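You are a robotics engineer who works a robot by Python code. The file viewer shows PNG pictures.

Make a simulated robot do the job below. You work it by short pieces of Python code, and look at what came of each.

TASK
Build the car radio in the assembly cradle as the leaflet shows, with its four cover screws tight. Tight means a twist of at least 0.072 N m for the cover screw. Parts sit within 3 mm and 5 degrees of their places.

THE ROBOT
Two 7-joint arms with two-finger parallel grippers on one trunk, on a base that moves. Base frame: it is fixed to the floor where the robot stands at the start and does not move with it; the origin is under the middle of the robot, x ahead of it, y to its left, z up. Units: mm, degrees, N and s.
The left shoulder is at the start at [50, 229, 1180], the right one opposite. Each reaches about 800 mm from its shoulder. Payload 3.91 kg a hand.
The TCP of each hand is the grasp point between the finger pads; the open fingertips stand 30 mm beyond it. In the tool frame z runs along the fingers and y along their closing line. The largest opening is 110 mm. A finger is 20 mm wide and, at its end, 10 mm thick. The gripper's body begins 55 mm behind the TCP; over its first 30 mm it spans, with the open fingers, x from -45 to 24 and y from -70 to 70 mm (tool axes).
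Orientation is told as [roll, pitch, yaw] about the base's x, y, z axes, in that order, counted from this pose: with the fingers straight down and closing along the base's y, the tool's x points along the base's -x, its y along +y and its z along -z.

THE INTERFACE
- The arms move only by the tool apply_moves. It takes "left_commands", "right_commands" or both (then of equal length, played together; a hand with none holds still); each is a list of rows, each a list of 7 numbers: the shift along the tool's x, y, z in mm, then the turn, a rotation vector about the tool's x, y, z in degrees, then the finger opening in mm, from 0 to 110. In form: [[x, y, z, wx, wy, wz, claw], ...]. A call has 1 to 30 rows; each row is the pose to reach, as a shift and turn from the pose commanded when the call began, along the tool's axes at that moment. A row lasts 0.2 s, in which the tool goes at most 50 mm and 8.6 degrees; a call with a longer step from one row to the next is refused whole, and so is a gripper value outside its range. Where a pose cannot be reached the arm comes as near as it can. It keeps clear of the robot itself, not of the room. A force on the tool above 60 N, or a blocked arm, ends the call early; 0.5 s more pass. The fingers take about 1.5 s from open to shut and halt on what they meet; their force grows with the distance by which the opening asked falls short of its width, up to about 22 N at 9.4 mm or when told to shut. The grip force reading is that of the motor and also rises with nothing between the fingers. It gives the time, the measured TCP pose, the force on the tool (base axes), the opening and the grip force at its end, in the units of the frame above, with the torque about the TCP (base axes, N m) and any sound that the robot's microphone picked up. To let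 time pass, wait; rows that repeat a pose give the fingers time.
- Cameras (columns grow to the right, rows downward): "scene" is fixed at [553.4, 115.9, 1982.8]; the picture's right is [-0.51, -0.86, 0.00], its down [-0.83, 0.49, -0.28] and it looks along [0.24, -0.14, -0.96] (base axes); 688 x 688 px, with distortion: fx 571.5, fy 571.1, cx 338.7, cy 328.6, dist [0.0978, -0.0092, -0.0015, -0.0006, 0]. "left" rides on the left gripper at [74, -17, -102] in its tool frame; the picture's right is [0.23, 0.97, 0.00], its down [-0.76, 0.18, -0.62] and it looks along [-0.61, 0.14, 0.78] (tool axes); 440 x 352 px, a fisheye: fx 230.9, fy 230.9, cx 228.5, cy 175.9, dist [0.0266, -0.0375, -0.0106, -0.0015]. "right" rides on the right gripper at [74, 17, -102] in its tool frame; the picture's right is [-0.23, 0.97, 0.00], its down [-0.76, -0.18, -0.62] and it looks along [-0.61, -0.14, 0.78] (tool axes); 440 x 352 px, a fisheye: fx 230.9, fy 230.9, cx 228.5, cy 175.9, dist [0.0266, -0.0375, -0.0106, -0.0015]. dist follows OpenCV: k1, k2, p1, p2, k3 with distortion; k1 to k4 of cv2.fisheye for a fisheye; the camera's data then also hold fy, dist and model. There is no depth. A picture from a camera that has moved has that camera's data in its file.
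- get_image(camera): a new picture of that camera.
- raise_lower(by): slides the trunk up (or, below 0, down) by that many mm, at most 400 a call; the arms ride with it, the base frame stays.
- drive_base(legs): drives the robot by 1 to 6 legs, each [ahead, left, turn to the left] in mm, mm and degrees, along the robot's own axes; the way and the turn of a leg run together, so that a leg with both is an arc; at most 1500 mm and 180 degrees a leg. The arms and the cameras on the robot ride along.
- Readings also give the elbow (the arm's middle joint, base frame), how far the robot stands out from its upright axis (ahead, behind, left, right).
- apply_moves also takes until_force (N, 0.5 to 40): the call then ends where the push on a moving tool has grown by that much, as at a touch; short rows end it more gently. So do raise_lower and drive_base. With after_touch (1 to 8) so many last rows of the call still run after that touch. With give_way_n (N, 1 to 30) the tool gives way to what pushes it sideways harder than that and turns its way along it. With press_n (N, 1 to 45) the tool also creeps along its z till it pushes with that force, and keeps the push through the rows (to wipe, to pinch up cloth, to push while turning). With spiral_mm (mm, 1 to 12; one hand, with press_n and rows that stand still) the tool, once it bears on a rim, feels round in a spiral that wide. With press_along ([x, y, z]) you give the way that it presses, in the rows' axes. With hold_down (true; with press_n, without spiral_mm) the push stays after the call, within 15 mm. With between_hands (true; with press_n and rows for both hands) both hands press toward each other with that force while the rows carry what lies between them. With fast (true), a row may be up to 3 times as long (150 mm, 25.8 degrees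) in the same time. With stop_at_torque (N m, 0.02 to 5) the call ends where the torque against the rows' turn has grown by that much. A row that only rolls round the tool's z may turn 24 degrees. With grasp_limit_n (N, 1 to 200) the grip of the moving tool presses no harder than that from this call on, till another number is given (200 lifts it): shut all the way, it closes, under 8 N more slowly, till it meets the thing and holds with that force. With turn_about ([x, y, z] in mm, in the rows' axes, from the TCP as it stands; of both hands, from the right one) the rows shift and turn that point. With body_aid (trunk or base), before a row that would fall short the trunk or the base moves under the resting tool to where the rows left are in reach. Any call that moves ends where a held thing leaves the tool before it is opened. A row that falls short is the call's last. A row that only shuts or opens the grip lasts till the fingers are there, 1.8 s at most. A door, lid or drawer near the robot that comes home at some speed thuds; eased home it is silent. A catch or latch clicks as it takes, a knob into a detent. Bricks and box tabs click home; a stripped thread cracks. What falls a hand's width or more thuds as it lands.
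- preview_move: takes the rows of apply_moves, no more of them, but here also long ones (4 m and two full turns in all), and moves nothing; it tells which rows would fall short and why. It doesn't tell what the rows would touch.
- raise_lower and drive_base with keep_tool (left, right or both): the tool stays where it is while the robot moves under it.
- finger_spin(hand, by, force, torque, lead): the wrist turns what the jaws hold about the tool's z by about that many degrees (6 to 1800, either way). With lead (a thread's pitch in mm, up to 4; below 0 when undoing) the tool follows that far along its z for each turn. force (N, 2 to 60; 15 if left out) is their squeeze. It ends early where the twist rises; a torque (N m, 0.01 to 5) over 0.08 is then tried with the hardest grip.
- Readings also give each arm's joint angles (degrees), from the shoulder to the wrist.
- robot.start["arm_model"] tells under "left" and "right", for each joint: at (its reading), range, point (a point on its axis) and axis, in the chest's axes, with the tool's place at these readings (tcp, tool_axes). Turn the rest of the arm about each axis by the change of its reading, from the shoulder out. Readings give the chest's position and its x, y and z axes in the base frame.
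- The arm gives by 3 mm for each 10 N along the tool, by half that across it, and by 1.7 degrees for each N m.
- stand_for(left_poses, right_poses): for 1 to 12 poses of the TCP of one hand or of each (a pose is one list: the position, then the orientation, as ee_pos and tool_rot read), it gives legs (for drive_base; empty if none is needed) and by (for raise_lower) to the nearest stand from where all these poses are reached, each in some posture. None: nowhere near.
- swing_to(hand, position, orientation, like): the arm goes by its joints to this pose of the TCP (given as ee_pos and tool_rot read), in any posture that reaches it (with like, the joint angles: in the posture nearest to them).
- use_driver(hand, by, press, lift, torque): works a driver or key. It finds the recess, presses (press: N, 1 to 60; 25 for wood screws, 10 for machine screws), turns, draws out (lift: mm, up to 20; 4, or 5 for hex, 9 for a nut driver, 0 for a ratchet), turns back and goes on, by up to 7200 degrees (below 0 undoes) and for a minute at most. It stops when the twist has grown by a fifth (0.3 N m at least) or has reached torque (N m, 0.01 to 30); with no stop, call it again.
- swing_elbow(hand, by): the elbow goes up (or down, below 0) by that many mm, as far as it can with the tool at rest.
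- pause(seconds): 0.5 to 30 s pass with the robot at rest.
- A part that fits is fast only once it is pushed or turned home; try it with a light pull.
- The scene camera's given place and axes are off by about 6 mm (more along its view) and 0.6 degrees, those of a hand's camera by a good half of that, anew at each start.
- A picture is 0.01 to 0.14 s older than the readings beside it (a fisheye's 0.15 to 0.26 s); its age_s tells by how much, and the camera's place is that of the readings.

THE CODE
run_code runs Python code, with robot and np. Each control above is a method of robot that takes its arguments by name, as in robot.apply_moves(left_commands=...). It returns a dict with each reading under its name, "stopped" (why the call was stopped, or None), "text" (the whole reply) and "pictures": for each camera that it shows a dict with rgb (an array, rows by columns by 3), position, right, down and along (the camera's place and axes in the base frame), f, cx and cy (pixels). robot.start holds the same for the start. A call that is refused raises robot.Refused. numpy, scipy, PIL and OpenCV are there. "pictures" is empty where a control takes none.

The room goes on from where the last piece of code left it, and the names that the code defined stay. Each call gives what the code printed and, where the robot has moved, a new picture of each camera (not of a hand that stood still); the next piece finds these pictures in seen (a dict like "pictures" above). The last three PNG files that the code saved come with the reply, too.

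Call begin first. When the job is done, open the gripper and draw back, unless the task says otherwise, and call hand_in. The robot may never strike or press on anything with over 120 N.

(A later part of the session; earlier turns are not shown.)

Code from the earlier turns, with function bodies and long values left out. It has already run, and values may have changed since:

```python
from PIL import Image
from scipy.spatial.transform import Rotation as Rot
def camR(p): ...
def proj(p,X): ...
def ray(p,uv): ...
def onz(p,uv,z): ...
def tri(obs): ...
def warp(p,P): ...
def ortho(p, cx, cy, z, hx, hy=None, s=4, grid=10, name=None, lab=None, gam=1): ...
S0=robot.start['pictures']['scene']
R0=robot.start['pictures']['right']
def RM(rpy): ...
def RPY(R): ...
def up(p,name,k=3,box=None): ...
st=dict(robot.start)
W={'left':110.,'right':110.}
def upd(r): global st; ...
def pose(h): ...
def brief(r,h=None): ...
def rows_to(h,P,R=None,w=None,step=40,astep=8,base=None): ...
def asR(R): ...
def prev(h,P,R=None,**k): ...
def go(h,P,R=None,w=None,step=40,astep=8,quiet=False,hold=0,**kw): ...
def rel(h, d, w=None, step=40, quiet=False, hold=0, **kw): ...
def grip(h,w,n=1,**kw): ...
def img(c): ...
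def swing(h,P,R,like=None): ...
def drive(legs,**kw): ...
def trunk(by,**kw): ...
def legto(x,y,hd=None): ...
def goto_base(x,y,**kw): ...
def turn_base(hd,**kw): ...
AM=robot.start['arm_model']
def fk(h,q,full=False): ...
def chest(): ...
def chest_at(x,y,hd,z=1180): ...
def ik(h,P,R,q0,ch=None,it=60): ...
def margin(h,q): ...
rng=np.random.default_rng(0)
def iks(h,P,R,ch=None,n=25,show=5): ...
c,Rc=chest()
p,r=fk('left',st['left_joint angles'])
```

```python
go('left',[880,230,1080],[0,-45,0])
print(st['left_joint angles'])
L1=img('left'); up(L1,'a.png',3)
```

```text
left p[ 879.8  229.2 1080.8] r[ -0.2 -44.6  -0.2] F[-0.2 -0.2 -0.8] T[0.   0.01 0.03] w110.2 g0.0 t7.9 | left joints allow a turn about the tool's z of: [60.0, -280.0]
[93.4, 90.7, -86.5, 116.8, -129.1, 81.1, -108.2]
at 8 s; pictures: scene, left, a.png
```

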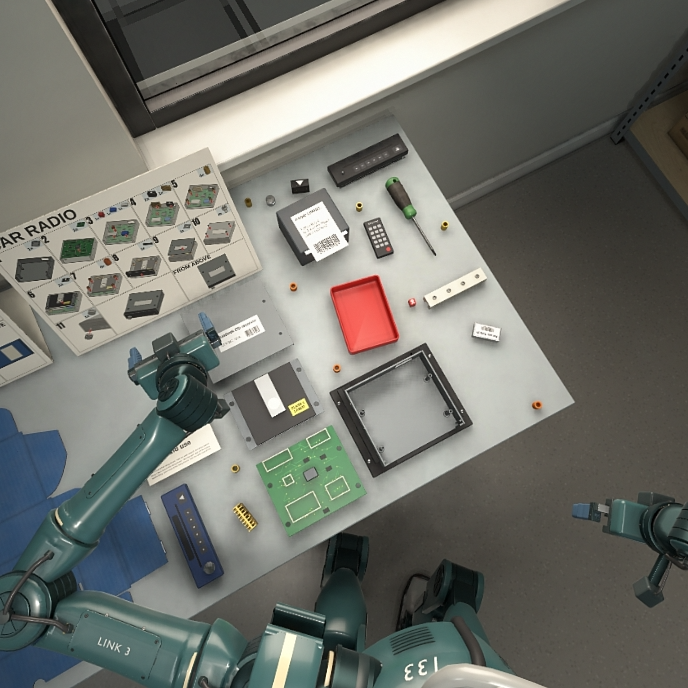

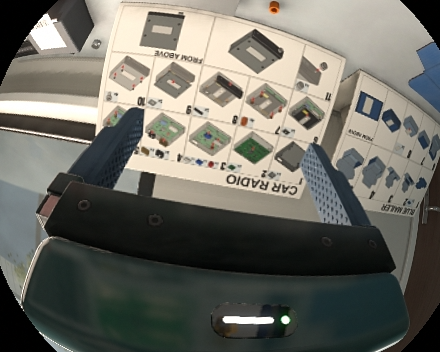

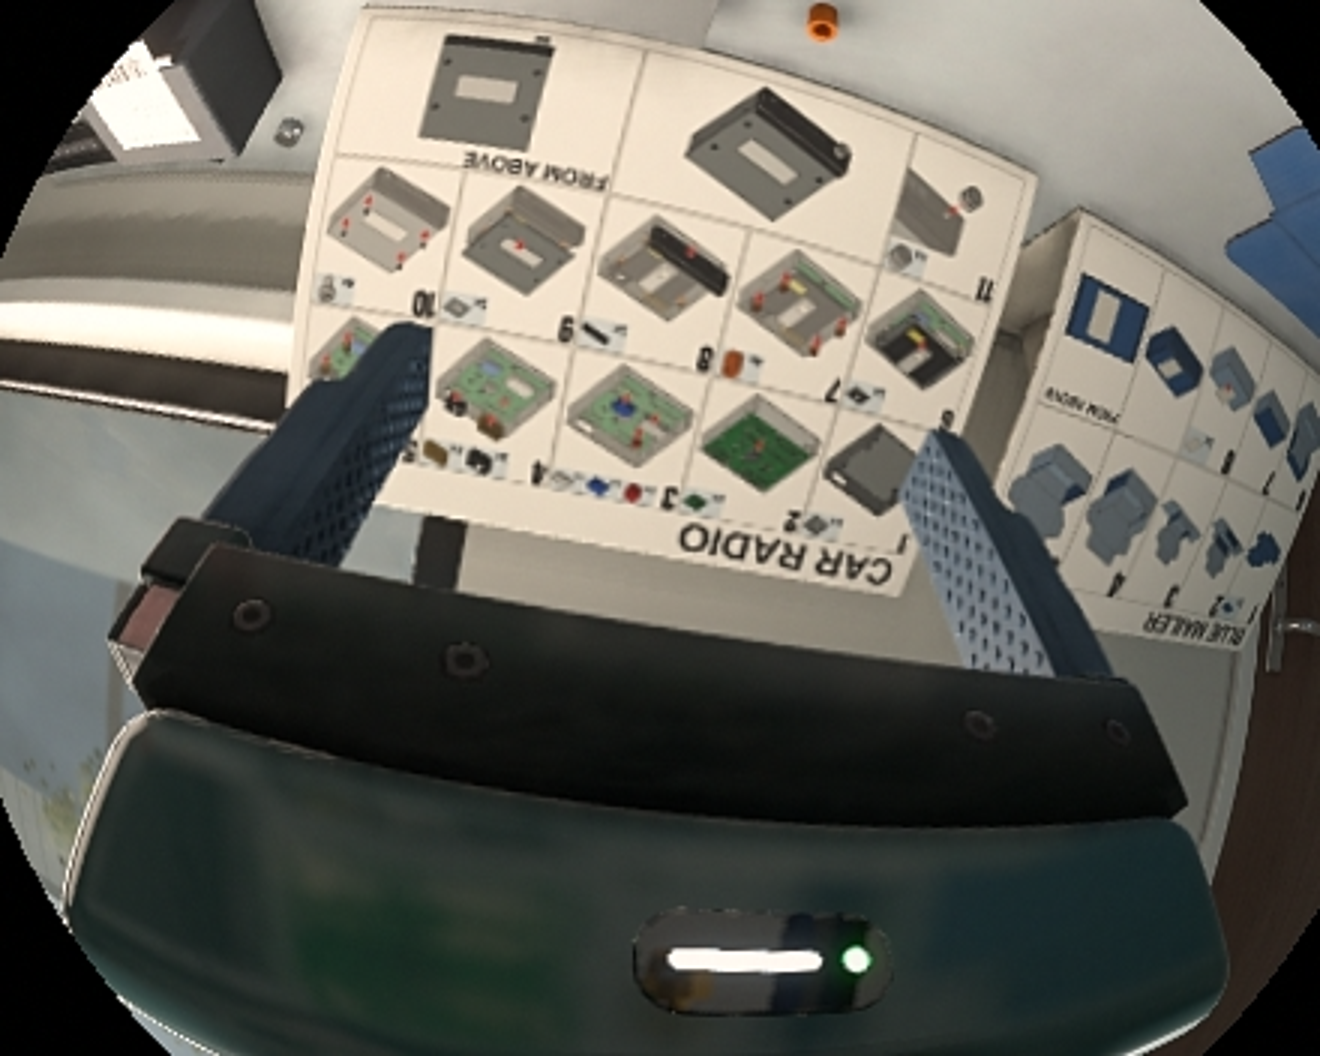

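```python
A,e=tri([(S0,(262,269)),(L1,(122,2))]);print(A,e)
B,e=tri([(S0,(78,356)),(L1,(346,58))]);print(B,e)
C,e=tri([(S0,(89.5,221)),(L1,(223,166))]);print(C,e) # '3'
E,e=tri([(S0,(132,202)),(L1,(180,157))]);print(E,e) # '4'
n=np.cross(B-A,(C+E)/2-A);n/=np.linalg.norm(n); 
if n[0]>0:n=-n
print(n)
LU=(A-B)/np.linalg.norm(A-B); LV=np.cross(n,LU); print(LU,LV); LO=B; LN=n
def leaf(p,u0,u1,v0,v1,s=5,name=None):
    us=np.arange(u0,u1,1/s); vs=np.arange(v1,v0,-1/s); V,U=np.meshgrid(vs,us,indexing='ij')
    im=Image.fromarray(warp(p,LO+U[...,None]*LU+V[...,None]*LV))
    if name: im.save(name)
    return im
leaf(L1,-10,450,-10,330,3,'a.png')
```

```text
[1049.41   15.23  788.23] [array([2.4, 0.9]), array([1.8, 1.8])]
[1073.37  450.15  782.46] [array([-1.1,  2.5]), array([-2.6,  0.3])]
[1189.48  260.02 1027.37] [array([-0.2,  0.1]), array([-0.2, -0. ])]
[1187.67  177.74 1025.81] [array([ 0.6, -0.2]), array([0.5, 0.2])]
[-0.88  0.05  0.47]
[-0.05 -1.    0.01] [ 0.47 -0.01  0.88]
at 8 s; pictures: a.png
```

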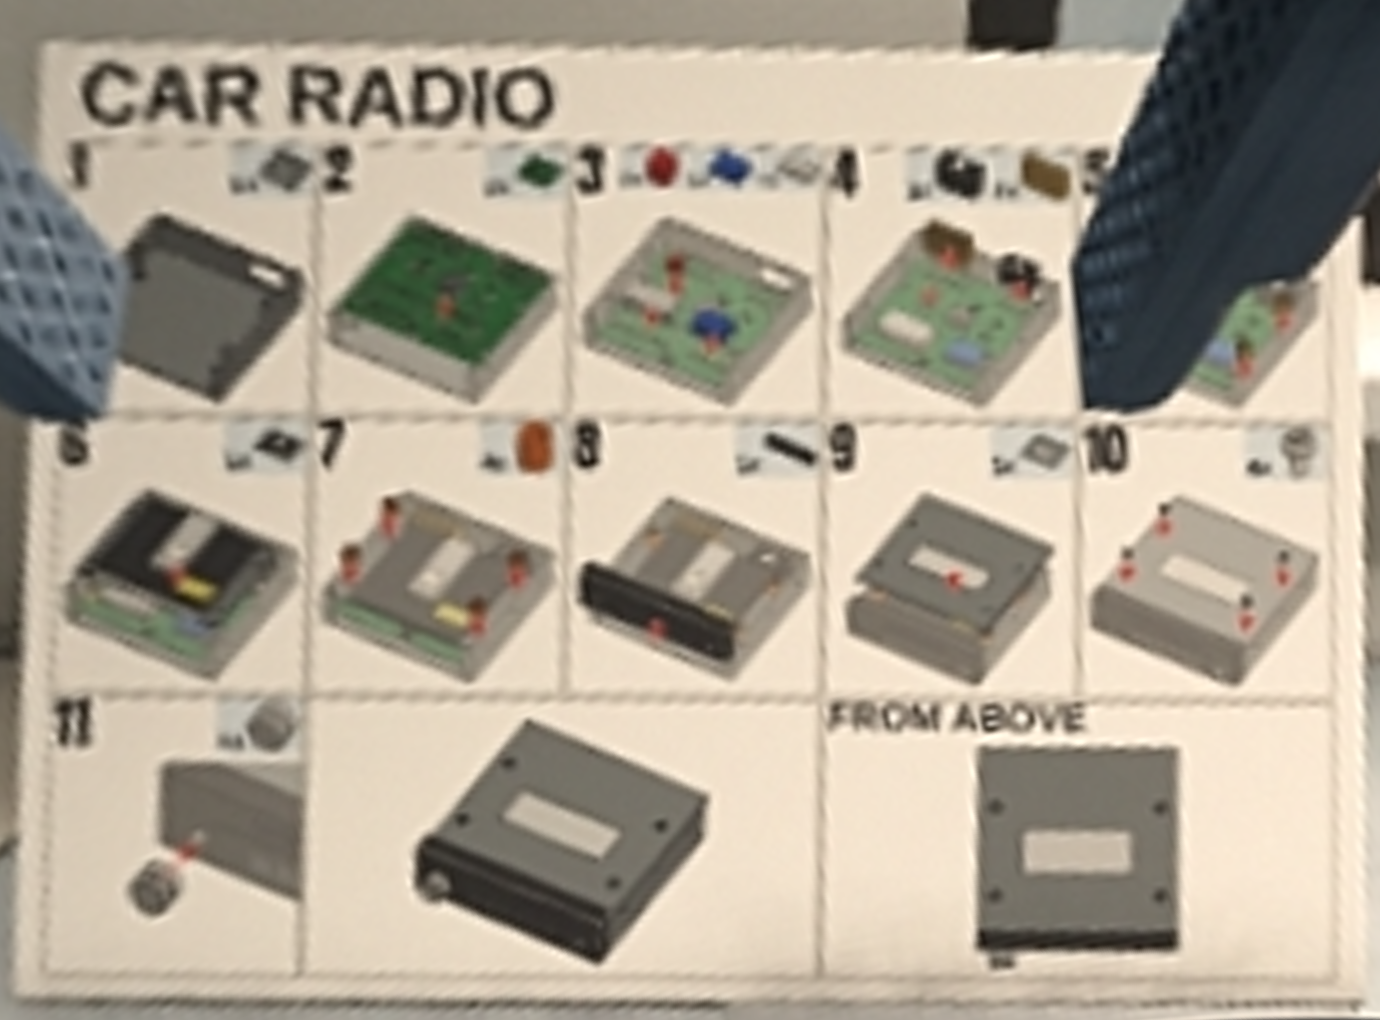

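```python
turn_base(-62); goto_base(230,120)
def leafpose(u,v,d=65): return LO+u*LU+v*LV+d*LN
for u,v in [(90,250),(220,250),(350,250),(90,150),(220,150),(350,150),(70,110)]:
    P=leafpose(u,v); print(u,v,P,prev('left',P,[0,-55,-3]))
```

```text
left p[ 867.4   23.7 1081. ] r[  0.  -45.  -17.6] F[-0.7  0.  -0.4] T[ 0.01 -0.01 -0.02] w110.2 g0.0 right p[ 167.5 -244.2 1058.7] r[  0.    0.1 -62.4] F[-0.2  0.5  0.3] T[-0.01 -0.01  0.03] w109.8 g0.1 t9.3
base [202.5, 170.1, -62.1] out [503.0, 295.0, 599.0, 540.0]
left p[ 893.6  -24.7 1079.6] r[  0.  -45.  -17.6] F[ 0.1 -0.6  0.4] T[-0.01 -0.01  0.02] w110.2 g0.0 right p[ 195.3 -294.9 1058. ] r[  0.    0.1 -62.4] F[ 0.2  0.  -1. ] T[-0.02 -0.03  0.  ] w109.8 g0.0 t10.8
base [228.4, 121.0, -62.2] out [503.0, 295.0, 598.0, 541.0]
90 250 [1128.11  360.34 1034.97] every row is in reach
220 250 [1120.96  230.55 1036.69] every row is in reach
350 250 [1113.82  100.76 1038.42] every row is in reach
90 150 [1081.3   361.75  946.61] every row is in reach
220 150 [1074.16  231.96  948.34] every row is in reach
350 150 [1067.01  102.16  950.06] every row is in reach
70 110 [1063.68  382.28  911.01] every row is in reach
at 11 s; pictures: scene, right, left
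```

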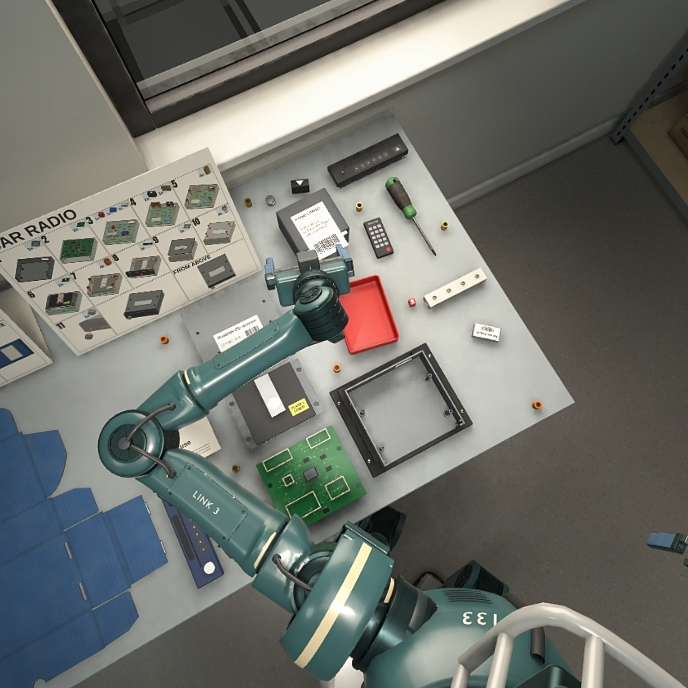

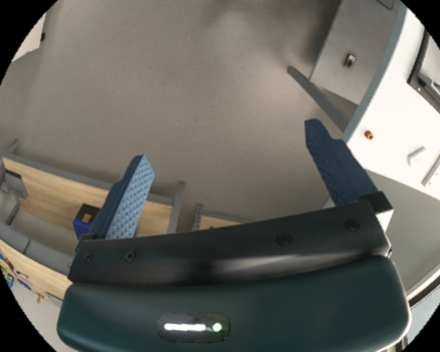

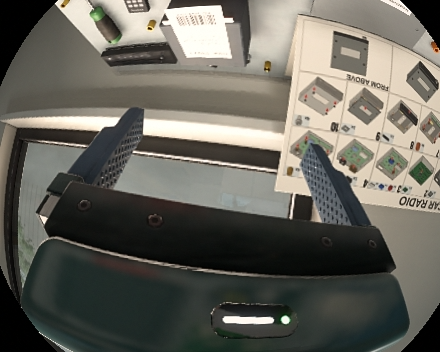

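```python
LF={}
go('left',leafpose(350,270,140),[0,-55,-3])
for u in (345,240,90):
    go('left',leafpose(u,270,70),[0,-55,-3]); robot.pause(seconds=.5); LF[u,270]=img('left')
leaf(LF[345,270],255,440,175,295,7,'a.png')
leaf(LF[240,270],150,340,175,295,7,'b.png')
leaf(LF[90,270],0,185,175,295,7,'c.png')
```

```text
left p[1057.5  104.4 1092.4] r[ -0.3 -54.8  -3. ] F[-0.1  0.5 -0.9] T[-0.02  0.01 -0.02] w110.2 g0.1 t12.5 | left joints allow a turn about the tool's z of: [50.0, -290.0]
left p[1119.3  106.7 1059.4] r[  0.6 -55.   -3.1] F[-1.1  0.5  0.1] T[ 0.   -0.03  0.  ] w110.2 g0.1 t13.5 | left joints allow a turn about the tool's z of: [50.0, -290.0]
left p[1124.1  210.3 1055.9] r[ -0.5 -55.1  -2.9] F[ 0.5 -0.4 -0.7] T[-0.01  0.    0.03] w110.2 g0.1 t16.1 | left joints allow a turn about the tool's z of: [40.0, -330.0]
left p[1133.3  360.7 1055.7] r[  0.3 -55.1  -3.2] F[-0.2  0.  -0.6] T[-0.01 -0.03 -0.01] w110.2 g0.0 t18.0 | left joints allow a turn about the tool's z of: [0.0, -350.0]
at 18 s; pictures: scene, left, a.png, b.png, c.png
```

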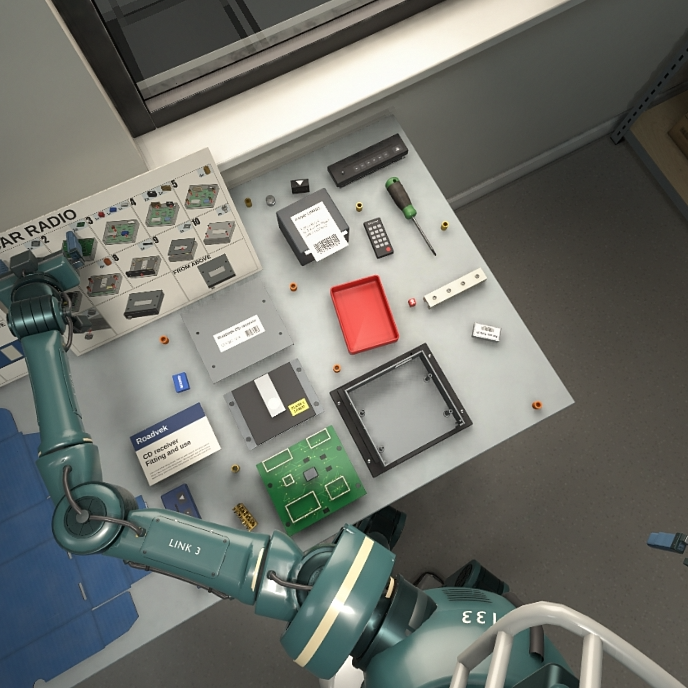

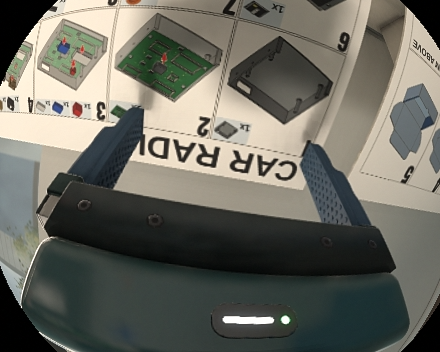

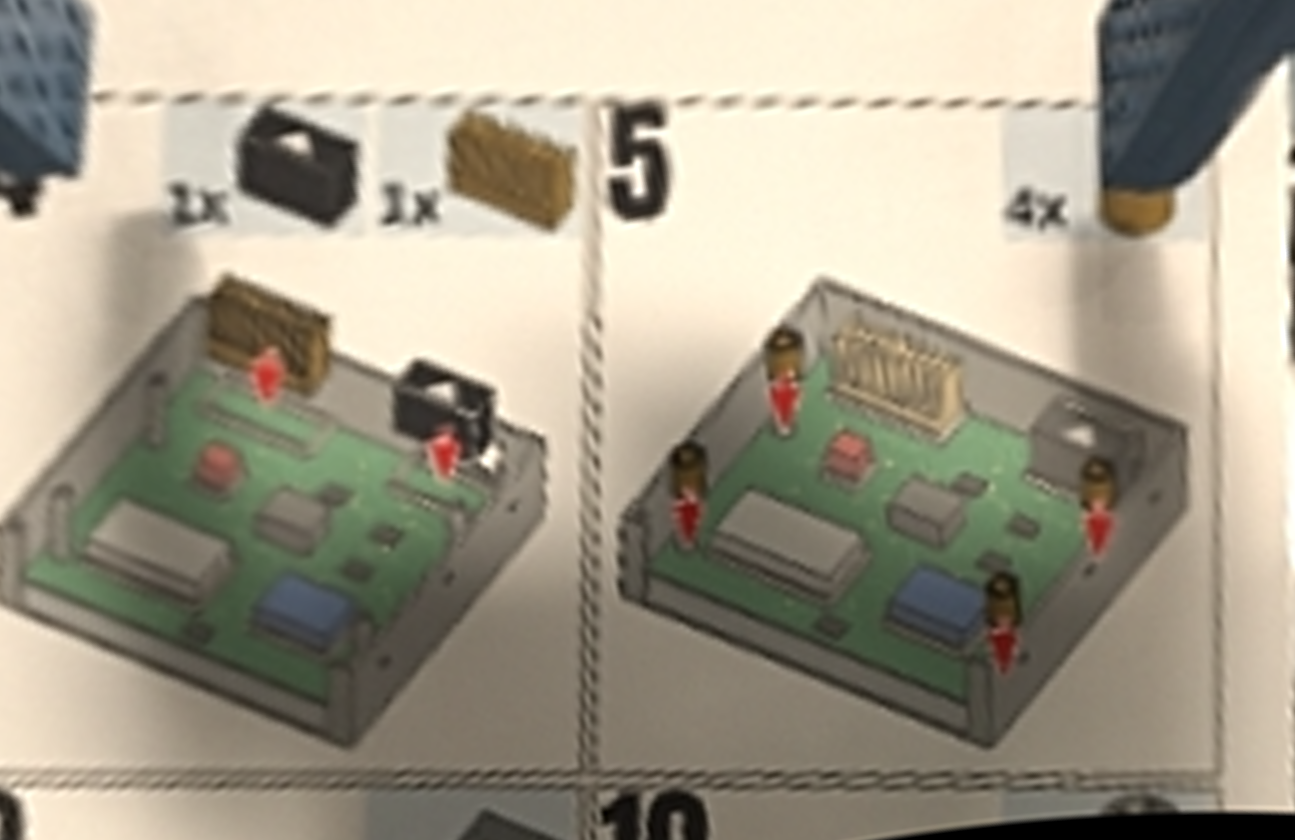

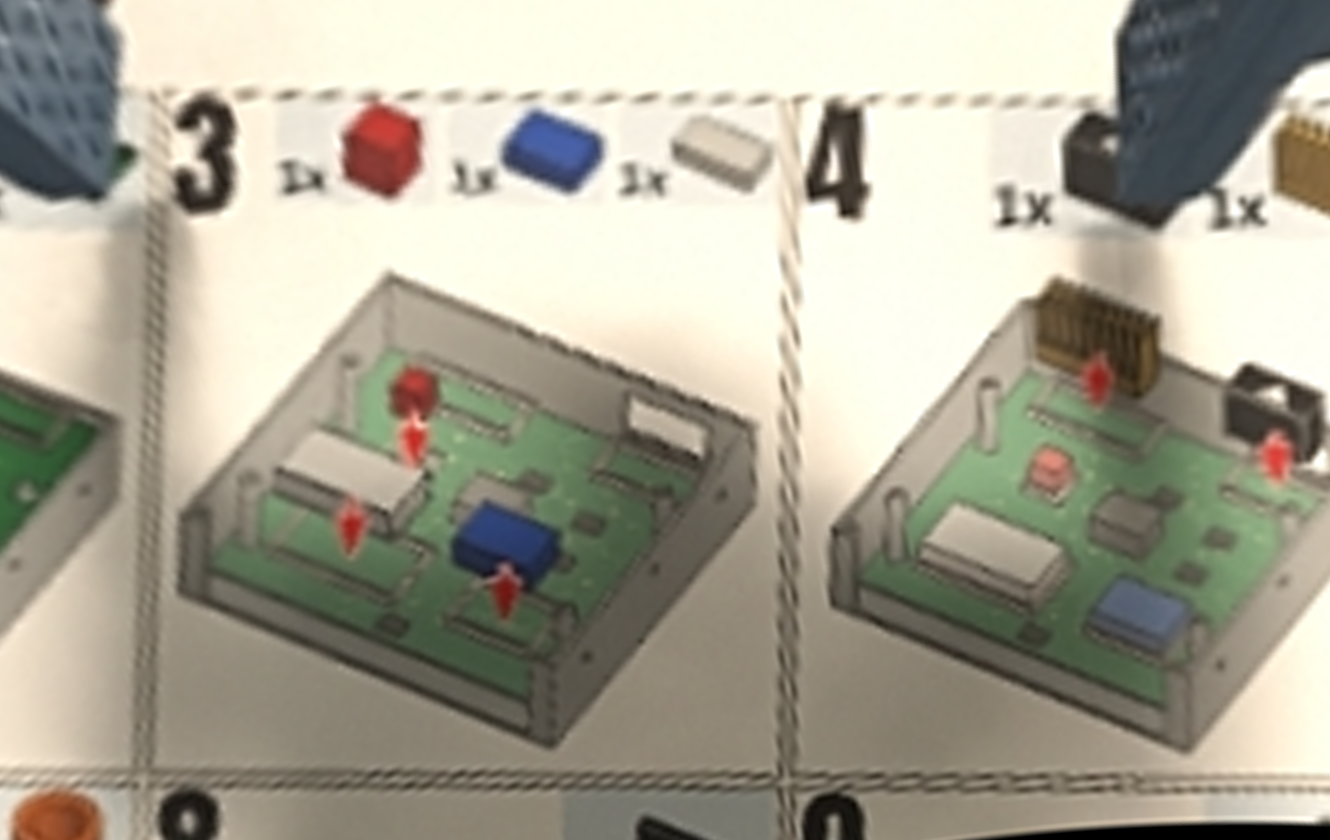

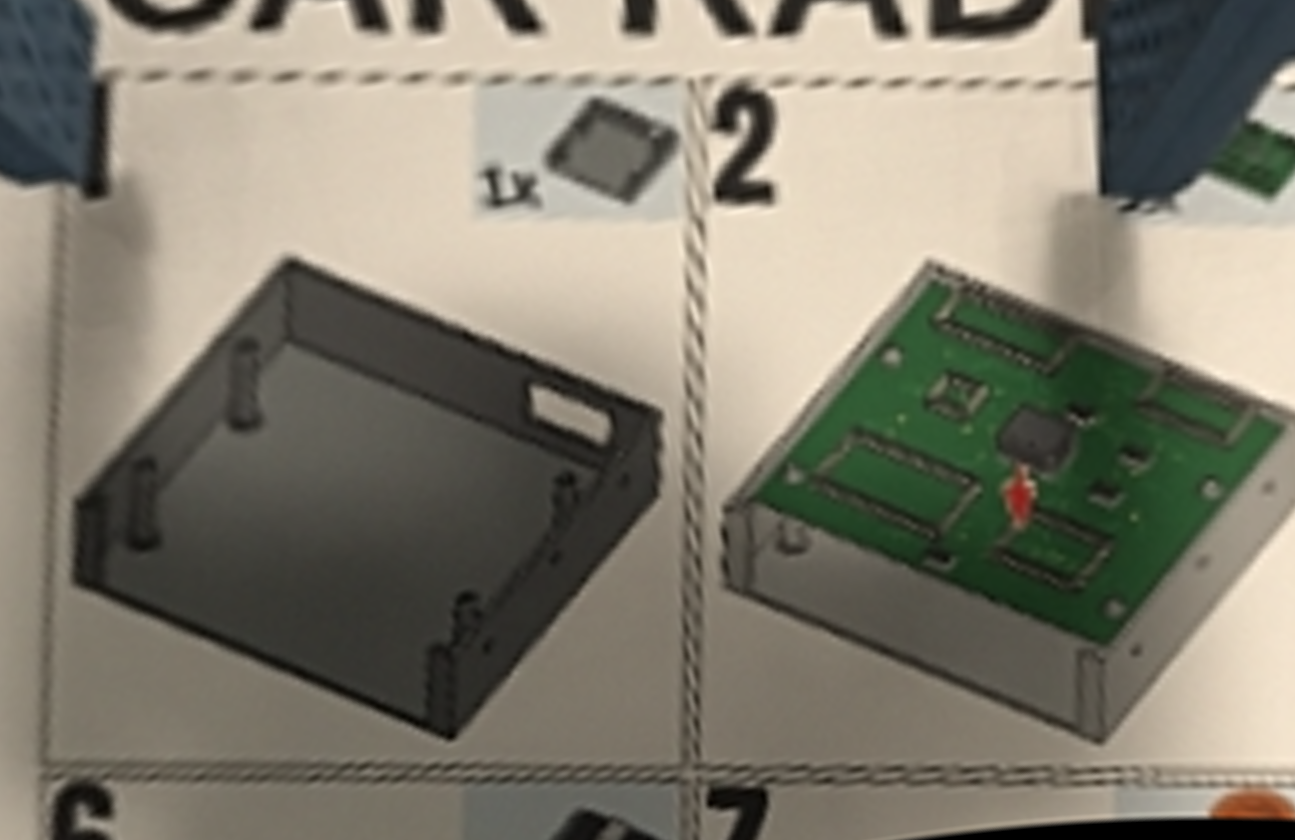

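```python
for u in (90,240,345):
    go('left',leafpose(u,178,70),[0,-55,-3]); robot.pause(seconds=.5); LF[u,178]=img('left')
leaf(LF[345,178],255,440,83,203,7,'c.png')
leaf(LF[240,178],150,340,83,203,7,'b.png')
leaf(LF[90,178],0,185,83,203,7,'a.png')
```

```text
left p[1089.6  361.   972.9] r[ -0.3 -55.   -2.6] F[ 0.1 -0.4  0.1] T[0.   0.01 0.  ] w110.2 g0.2 t20.3 | left joints allow a turn about the tool's z of: [100.0, -360.0]
left p[1080.9  213.4  976.3] r[ -0.1 -55.   -2.4] F[ 0.  -0.7  0.9] T[-0.02 -0.02 -0.01] w110.2 g0.0 t22.1 | left joints allow a turn about the tool's z of: [130.0, -330.0]
left p[1075.9  105.8  976.5] r[  0.6 -55.2  -3.6] F[-0.2  1.1  0.3] T[ 0.02  0.   -0.01] w110.2 g0.0 t23.6 | left joints allow a turn about the tool's z of: [70.0, -280.0]
at 24 s; pictures: scene, left, c.png, b.png, a.png
```

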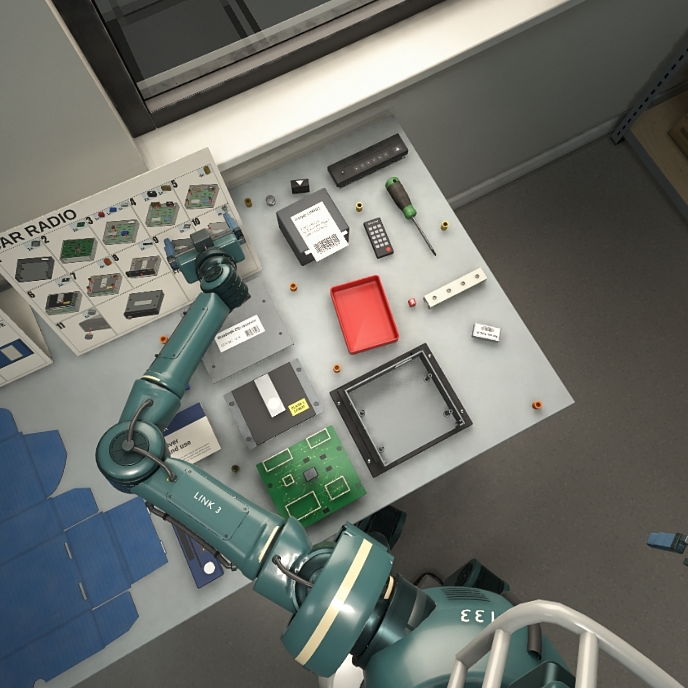

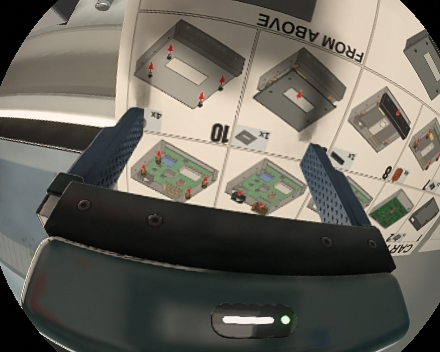

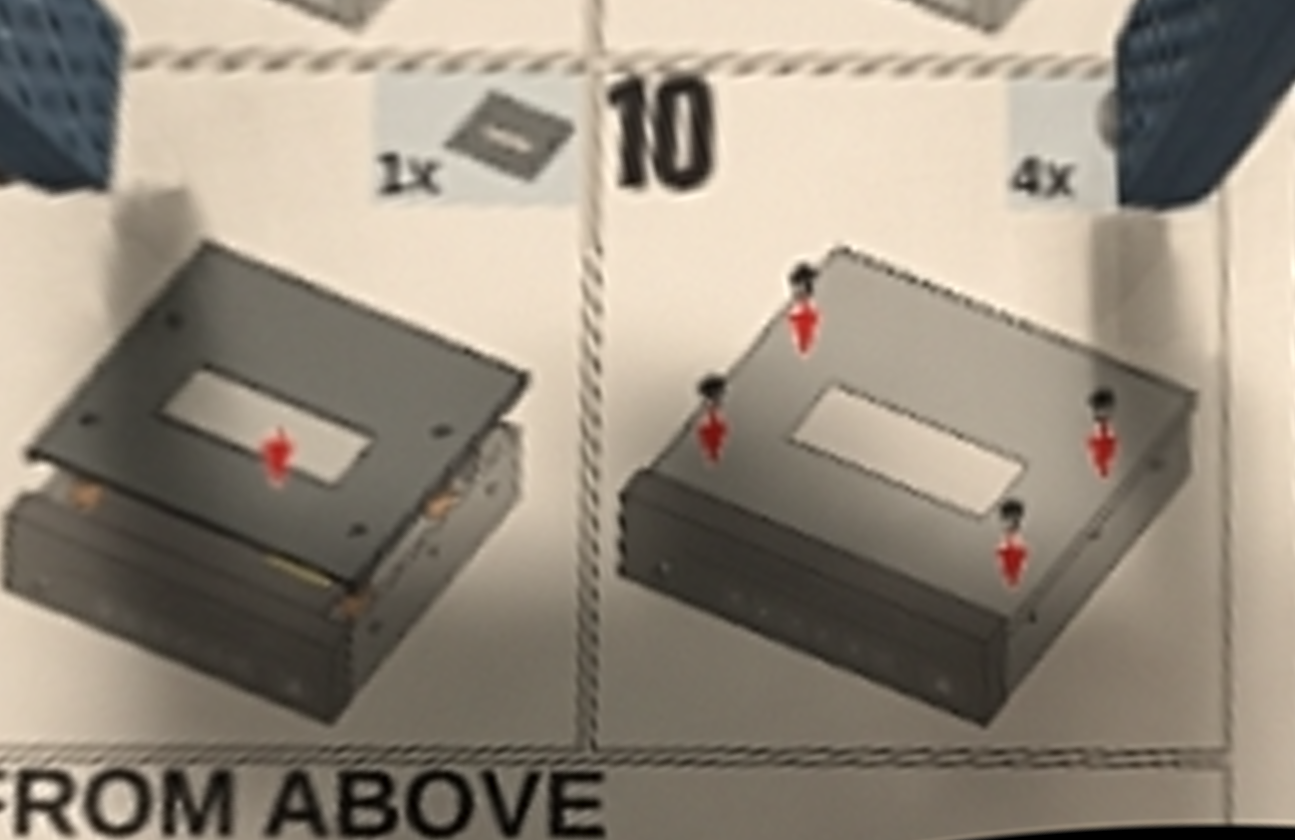

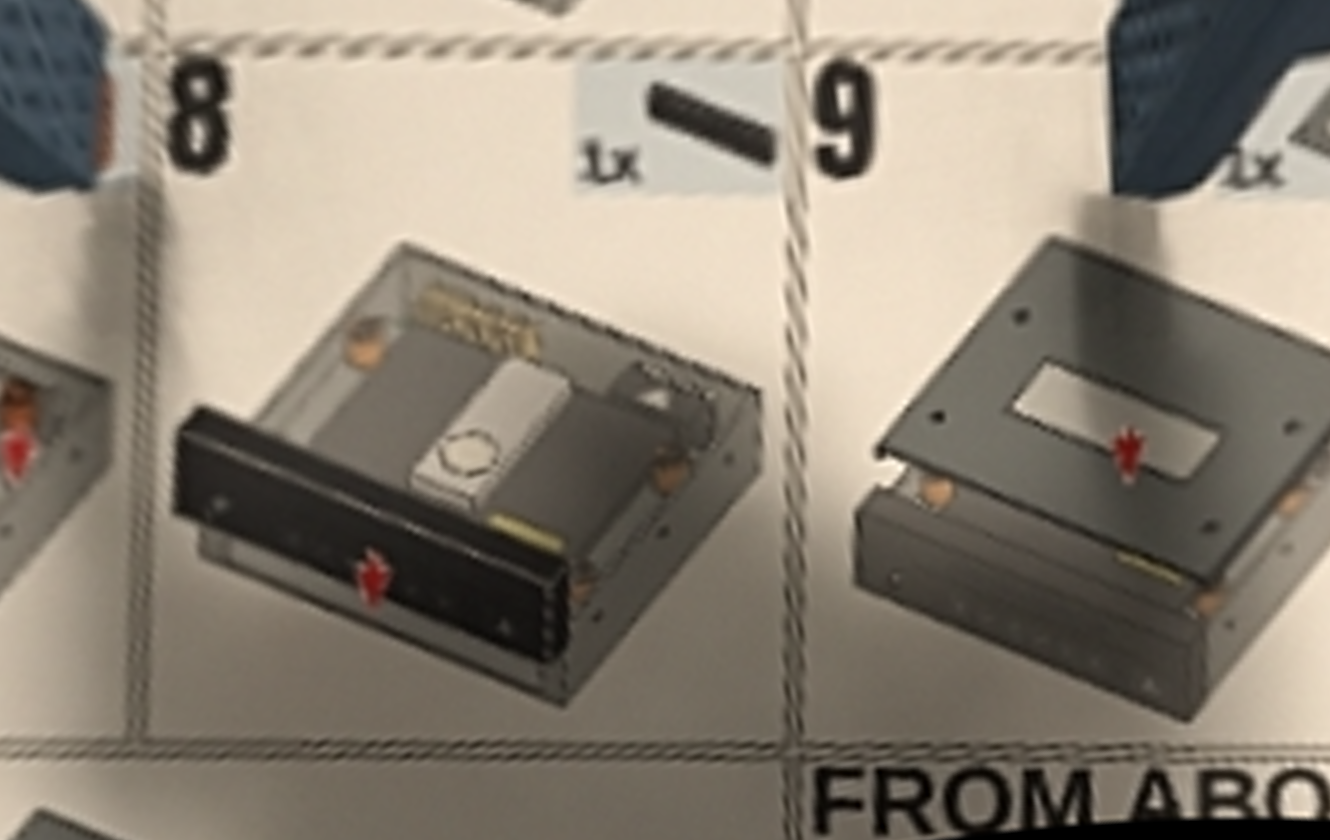

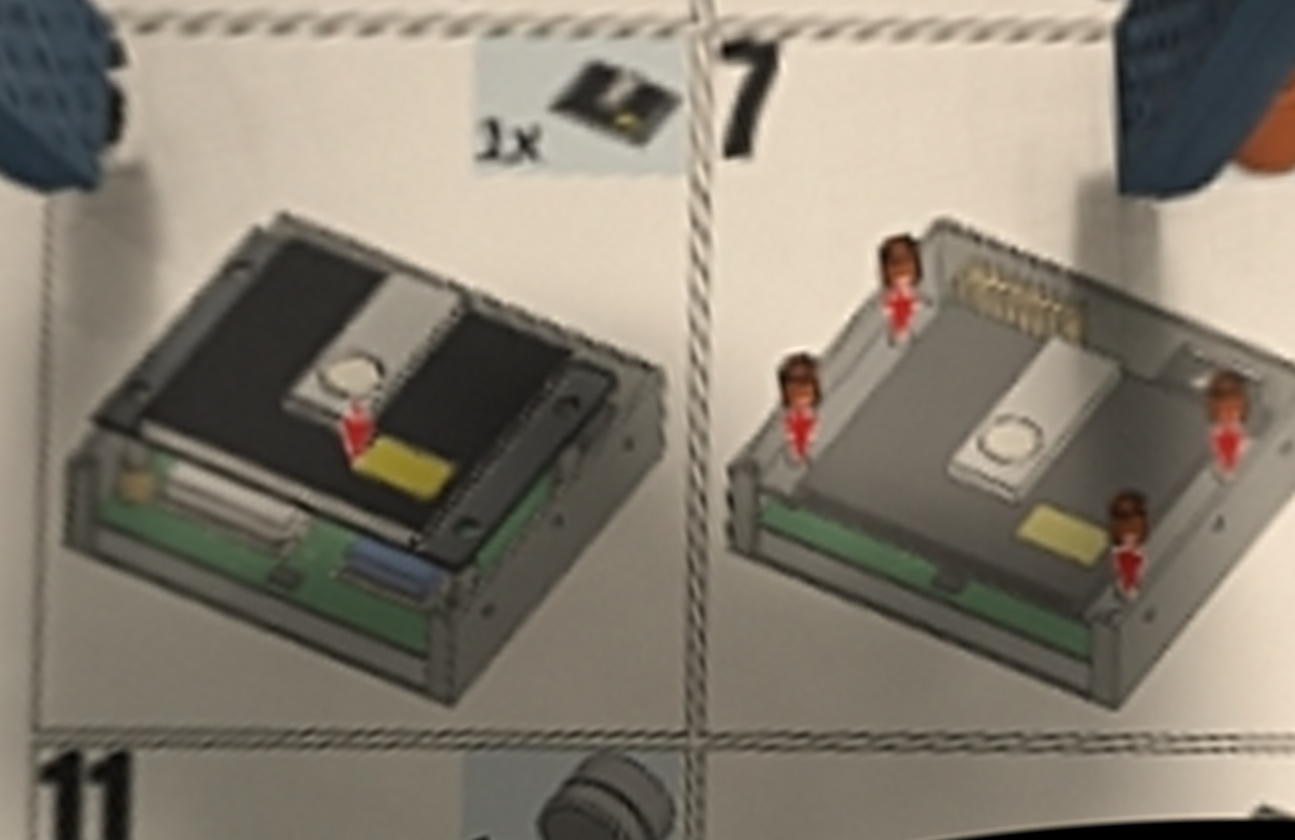

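```python
leaf(LF[345,178],255,440,175,295,6,'c.png')
for u in (240,110):
    go('left',leafpose(u,100,75),[0,-50,-3]); robot.pause(seconds=.5); LF[u,100]=img('left')
leaf(LF[110,100],0,200,0,180,6,'a.png')
leaf(LF[240,100],130,420,0,180,5,'b.png')
```

```text
left p[1042.2  212.3  907.4] r[ -0.2 -49.7  -3.6] F[0.2 0.8 0.7] T[-0.01  0.   -0.01] w110.2 g0.2 t26.0 | left joints allow a turn about the tool's z of: [120.0, -330.0]
left p[1046.3  343.4  908.8] r[  0.  -50.4  -2.7] F[ 0.2  0.4 -1. ] T[-0.01 -0.01  0.  ] w110.2 g0.1 t27.9 | left joints allow a turn about the tool's z of: [100.0, -360.0]
at 28 s; pictures: scene, left, c.png, a.png, b.png
```

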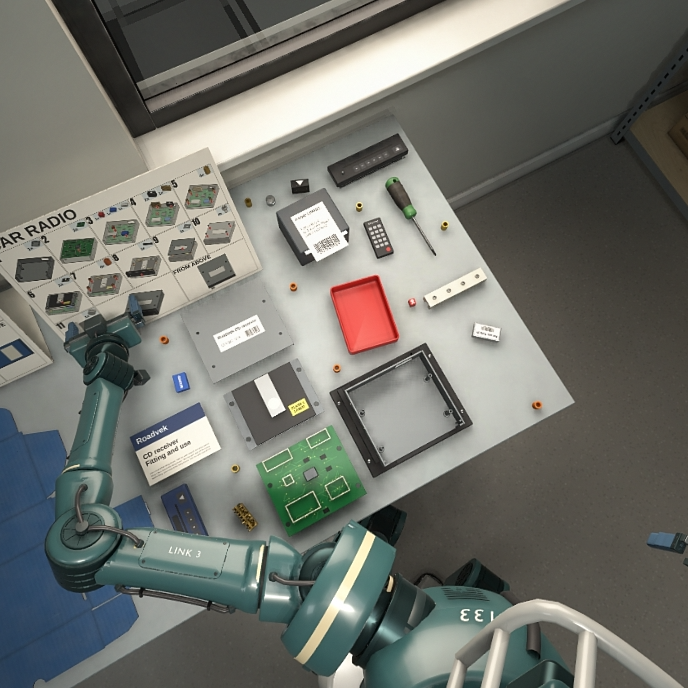

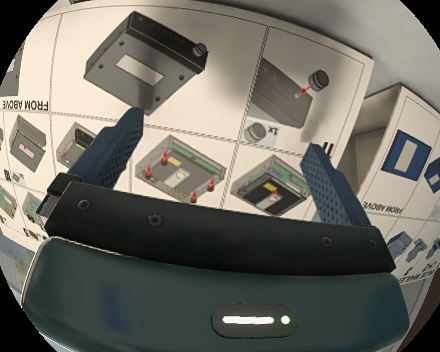

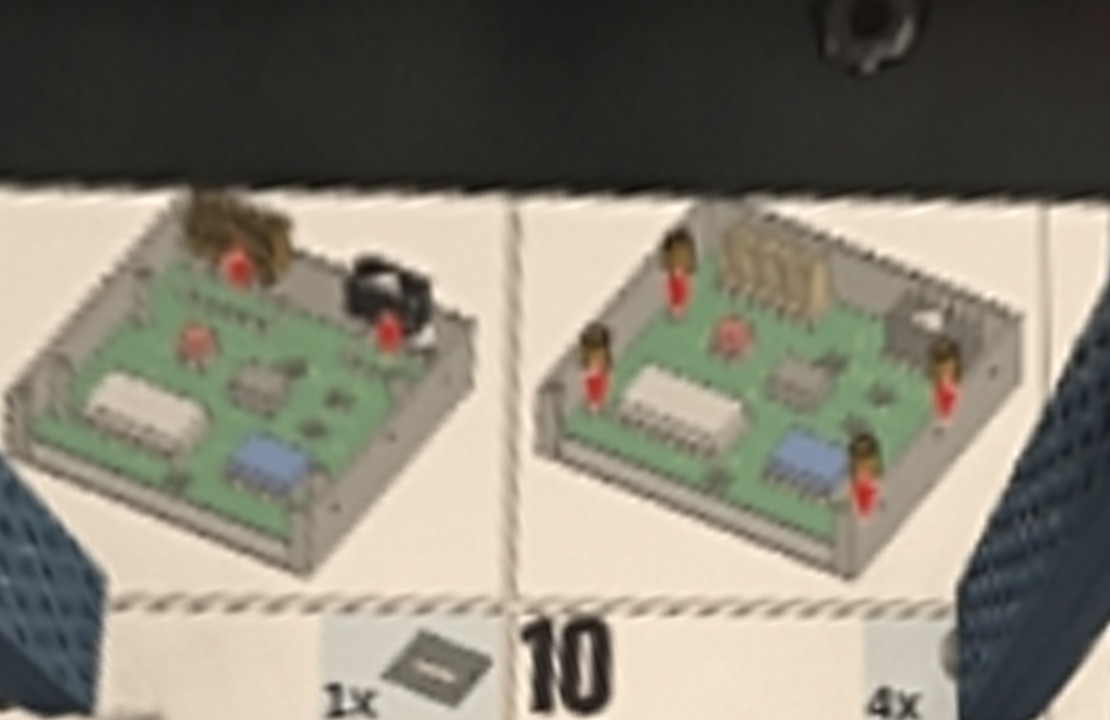

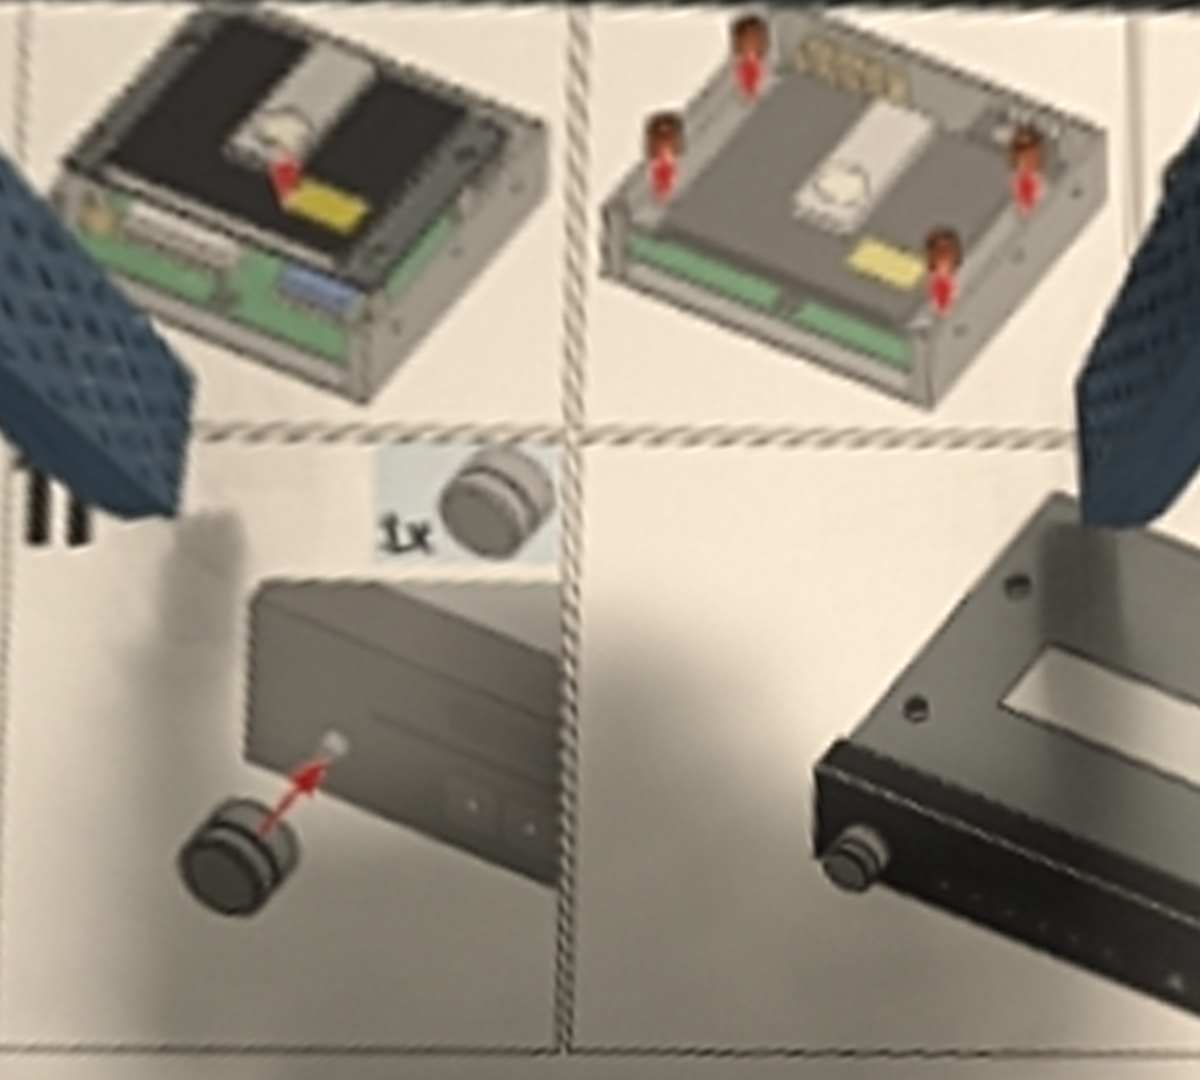

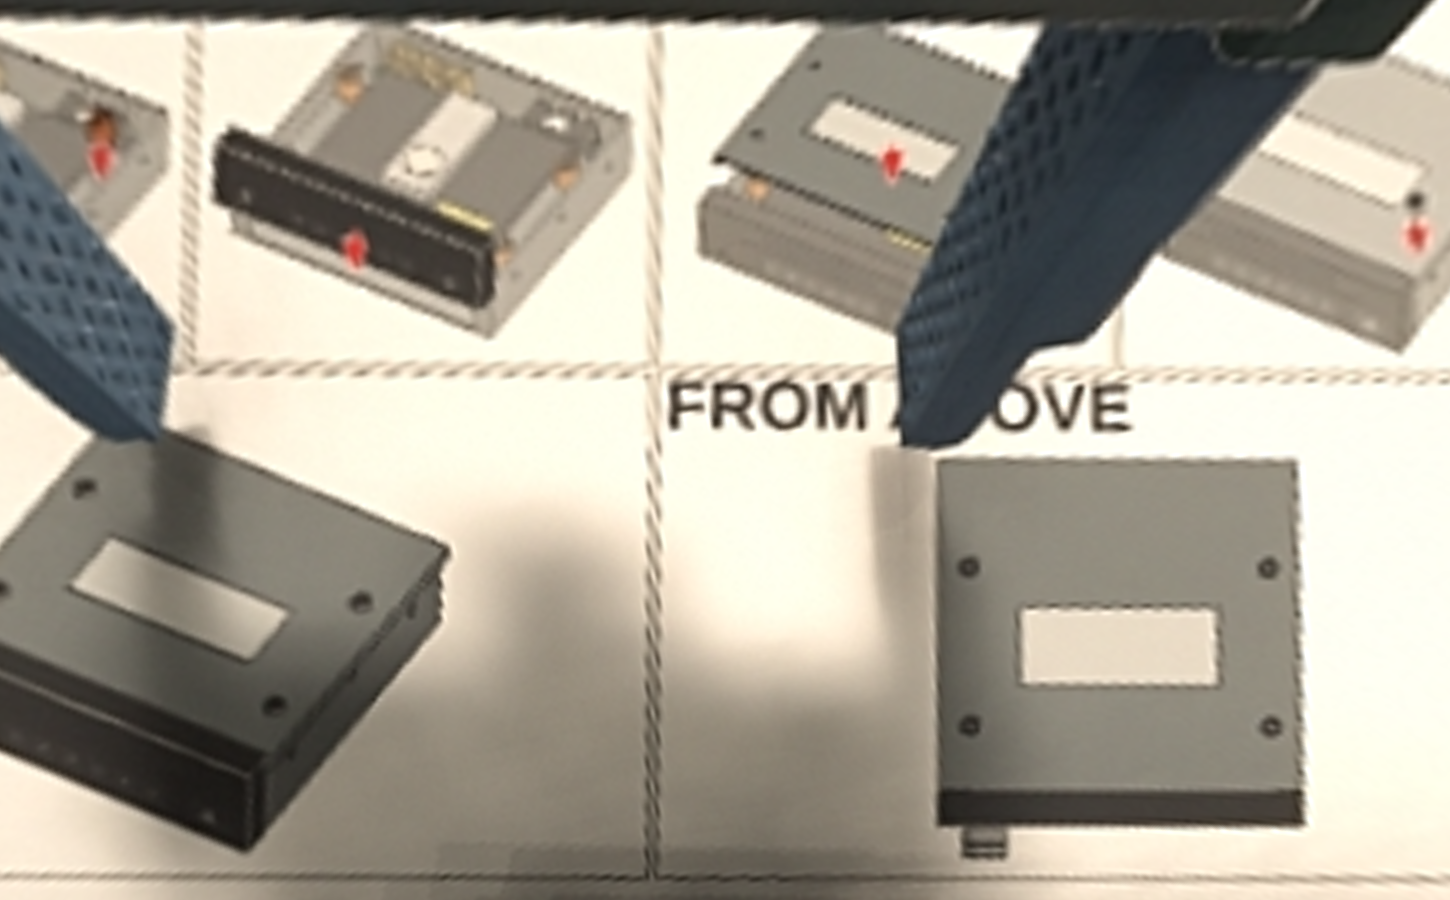

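```python
SH=[]
def shot(h,wait=True):
    if wait: upd(robot.pause(seconds=.5))
    r=robot.get_image(camera=h); p=dict(r['pictures'][h]); 
    p['tcp'],p['R']=pose(h); p['hand']=h; p['w']=st[h+'_width']; p['id']=len(SH); SH.append(p); return p
def mount(p): return p['R'].T@(p['position']-p['tcp']), Rot.from_matrix(p['R'].T@camR(p).T).as_rotvec(degrees=True)
r=robot.get_image(camera='left');print(r.keys(), r['text'])
go('left',[960,300,950],[0,-25,-10])
a=shot('left');print(mount(a))
print(prev('left',[930,280,890],[0,0,-20]))
go('left',[930,280,890],[0,0,-20]);a=shot('left');print(mount(a),st['left_joint angles'])
up(a,'a.png',3,(0,0,440,220))
go('left',[930,130,890],[0,0,-20]);a=shot('left');print(mount(a),st['left_joint angles'])
up(a,'b.png',3,(0,0,440,220))
```

```text
dict_keys(['stopped', 'text', 'taken', 'pictures']) taken
left p[960.3 300.1 948.6] r[ -0.3 -24.6 -10. ] F[ 0.   0.2 -1. ] T[ 0.   -0.02  0.01] w110.2 g0.0 t30.2 | left joints allow a turn about the tool's z of: [10.0, -360.0]
(array([  73.1 ,  -17.36, -102.67]), array([-32.75, -25.76,  73.94]))
every row is in reach
left p[929.8 278.8 890.4] r[  0.    0.2 -19.7] F[0.5 0.1 0.6] T[-0.03  0.    0.03] w110.2 g0.1 t32.0 | left joints allow a turn about the tool's z of: [0.0, -360.0]
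(array([  74.58,  -16.55, -102.5 ]), array([-32.47, -25.8 ,  73.74])) [55.7, 110.5, -89.2, 80.6, -71.5, 61.6, -171.9]
left p[928.5 129.4 888.7] r[  0.2   0.2 -20.1] F[ 0.2  0.7 -0.1] T[ 0.02  0.   -0.03] w110.2 g0.0 t33.7 | left joints allow a turn about the tool's z of: [20.0, -320.0]
(array([  73.23,  -15.73, -102.27]), array([-32.62, -26.02,  73.81])) [56.5, 95.4, -76.5, 83.0, -84.4, 70.8, -150.8]
at 34 s; pictures: scene, left, a.png, b.png
```

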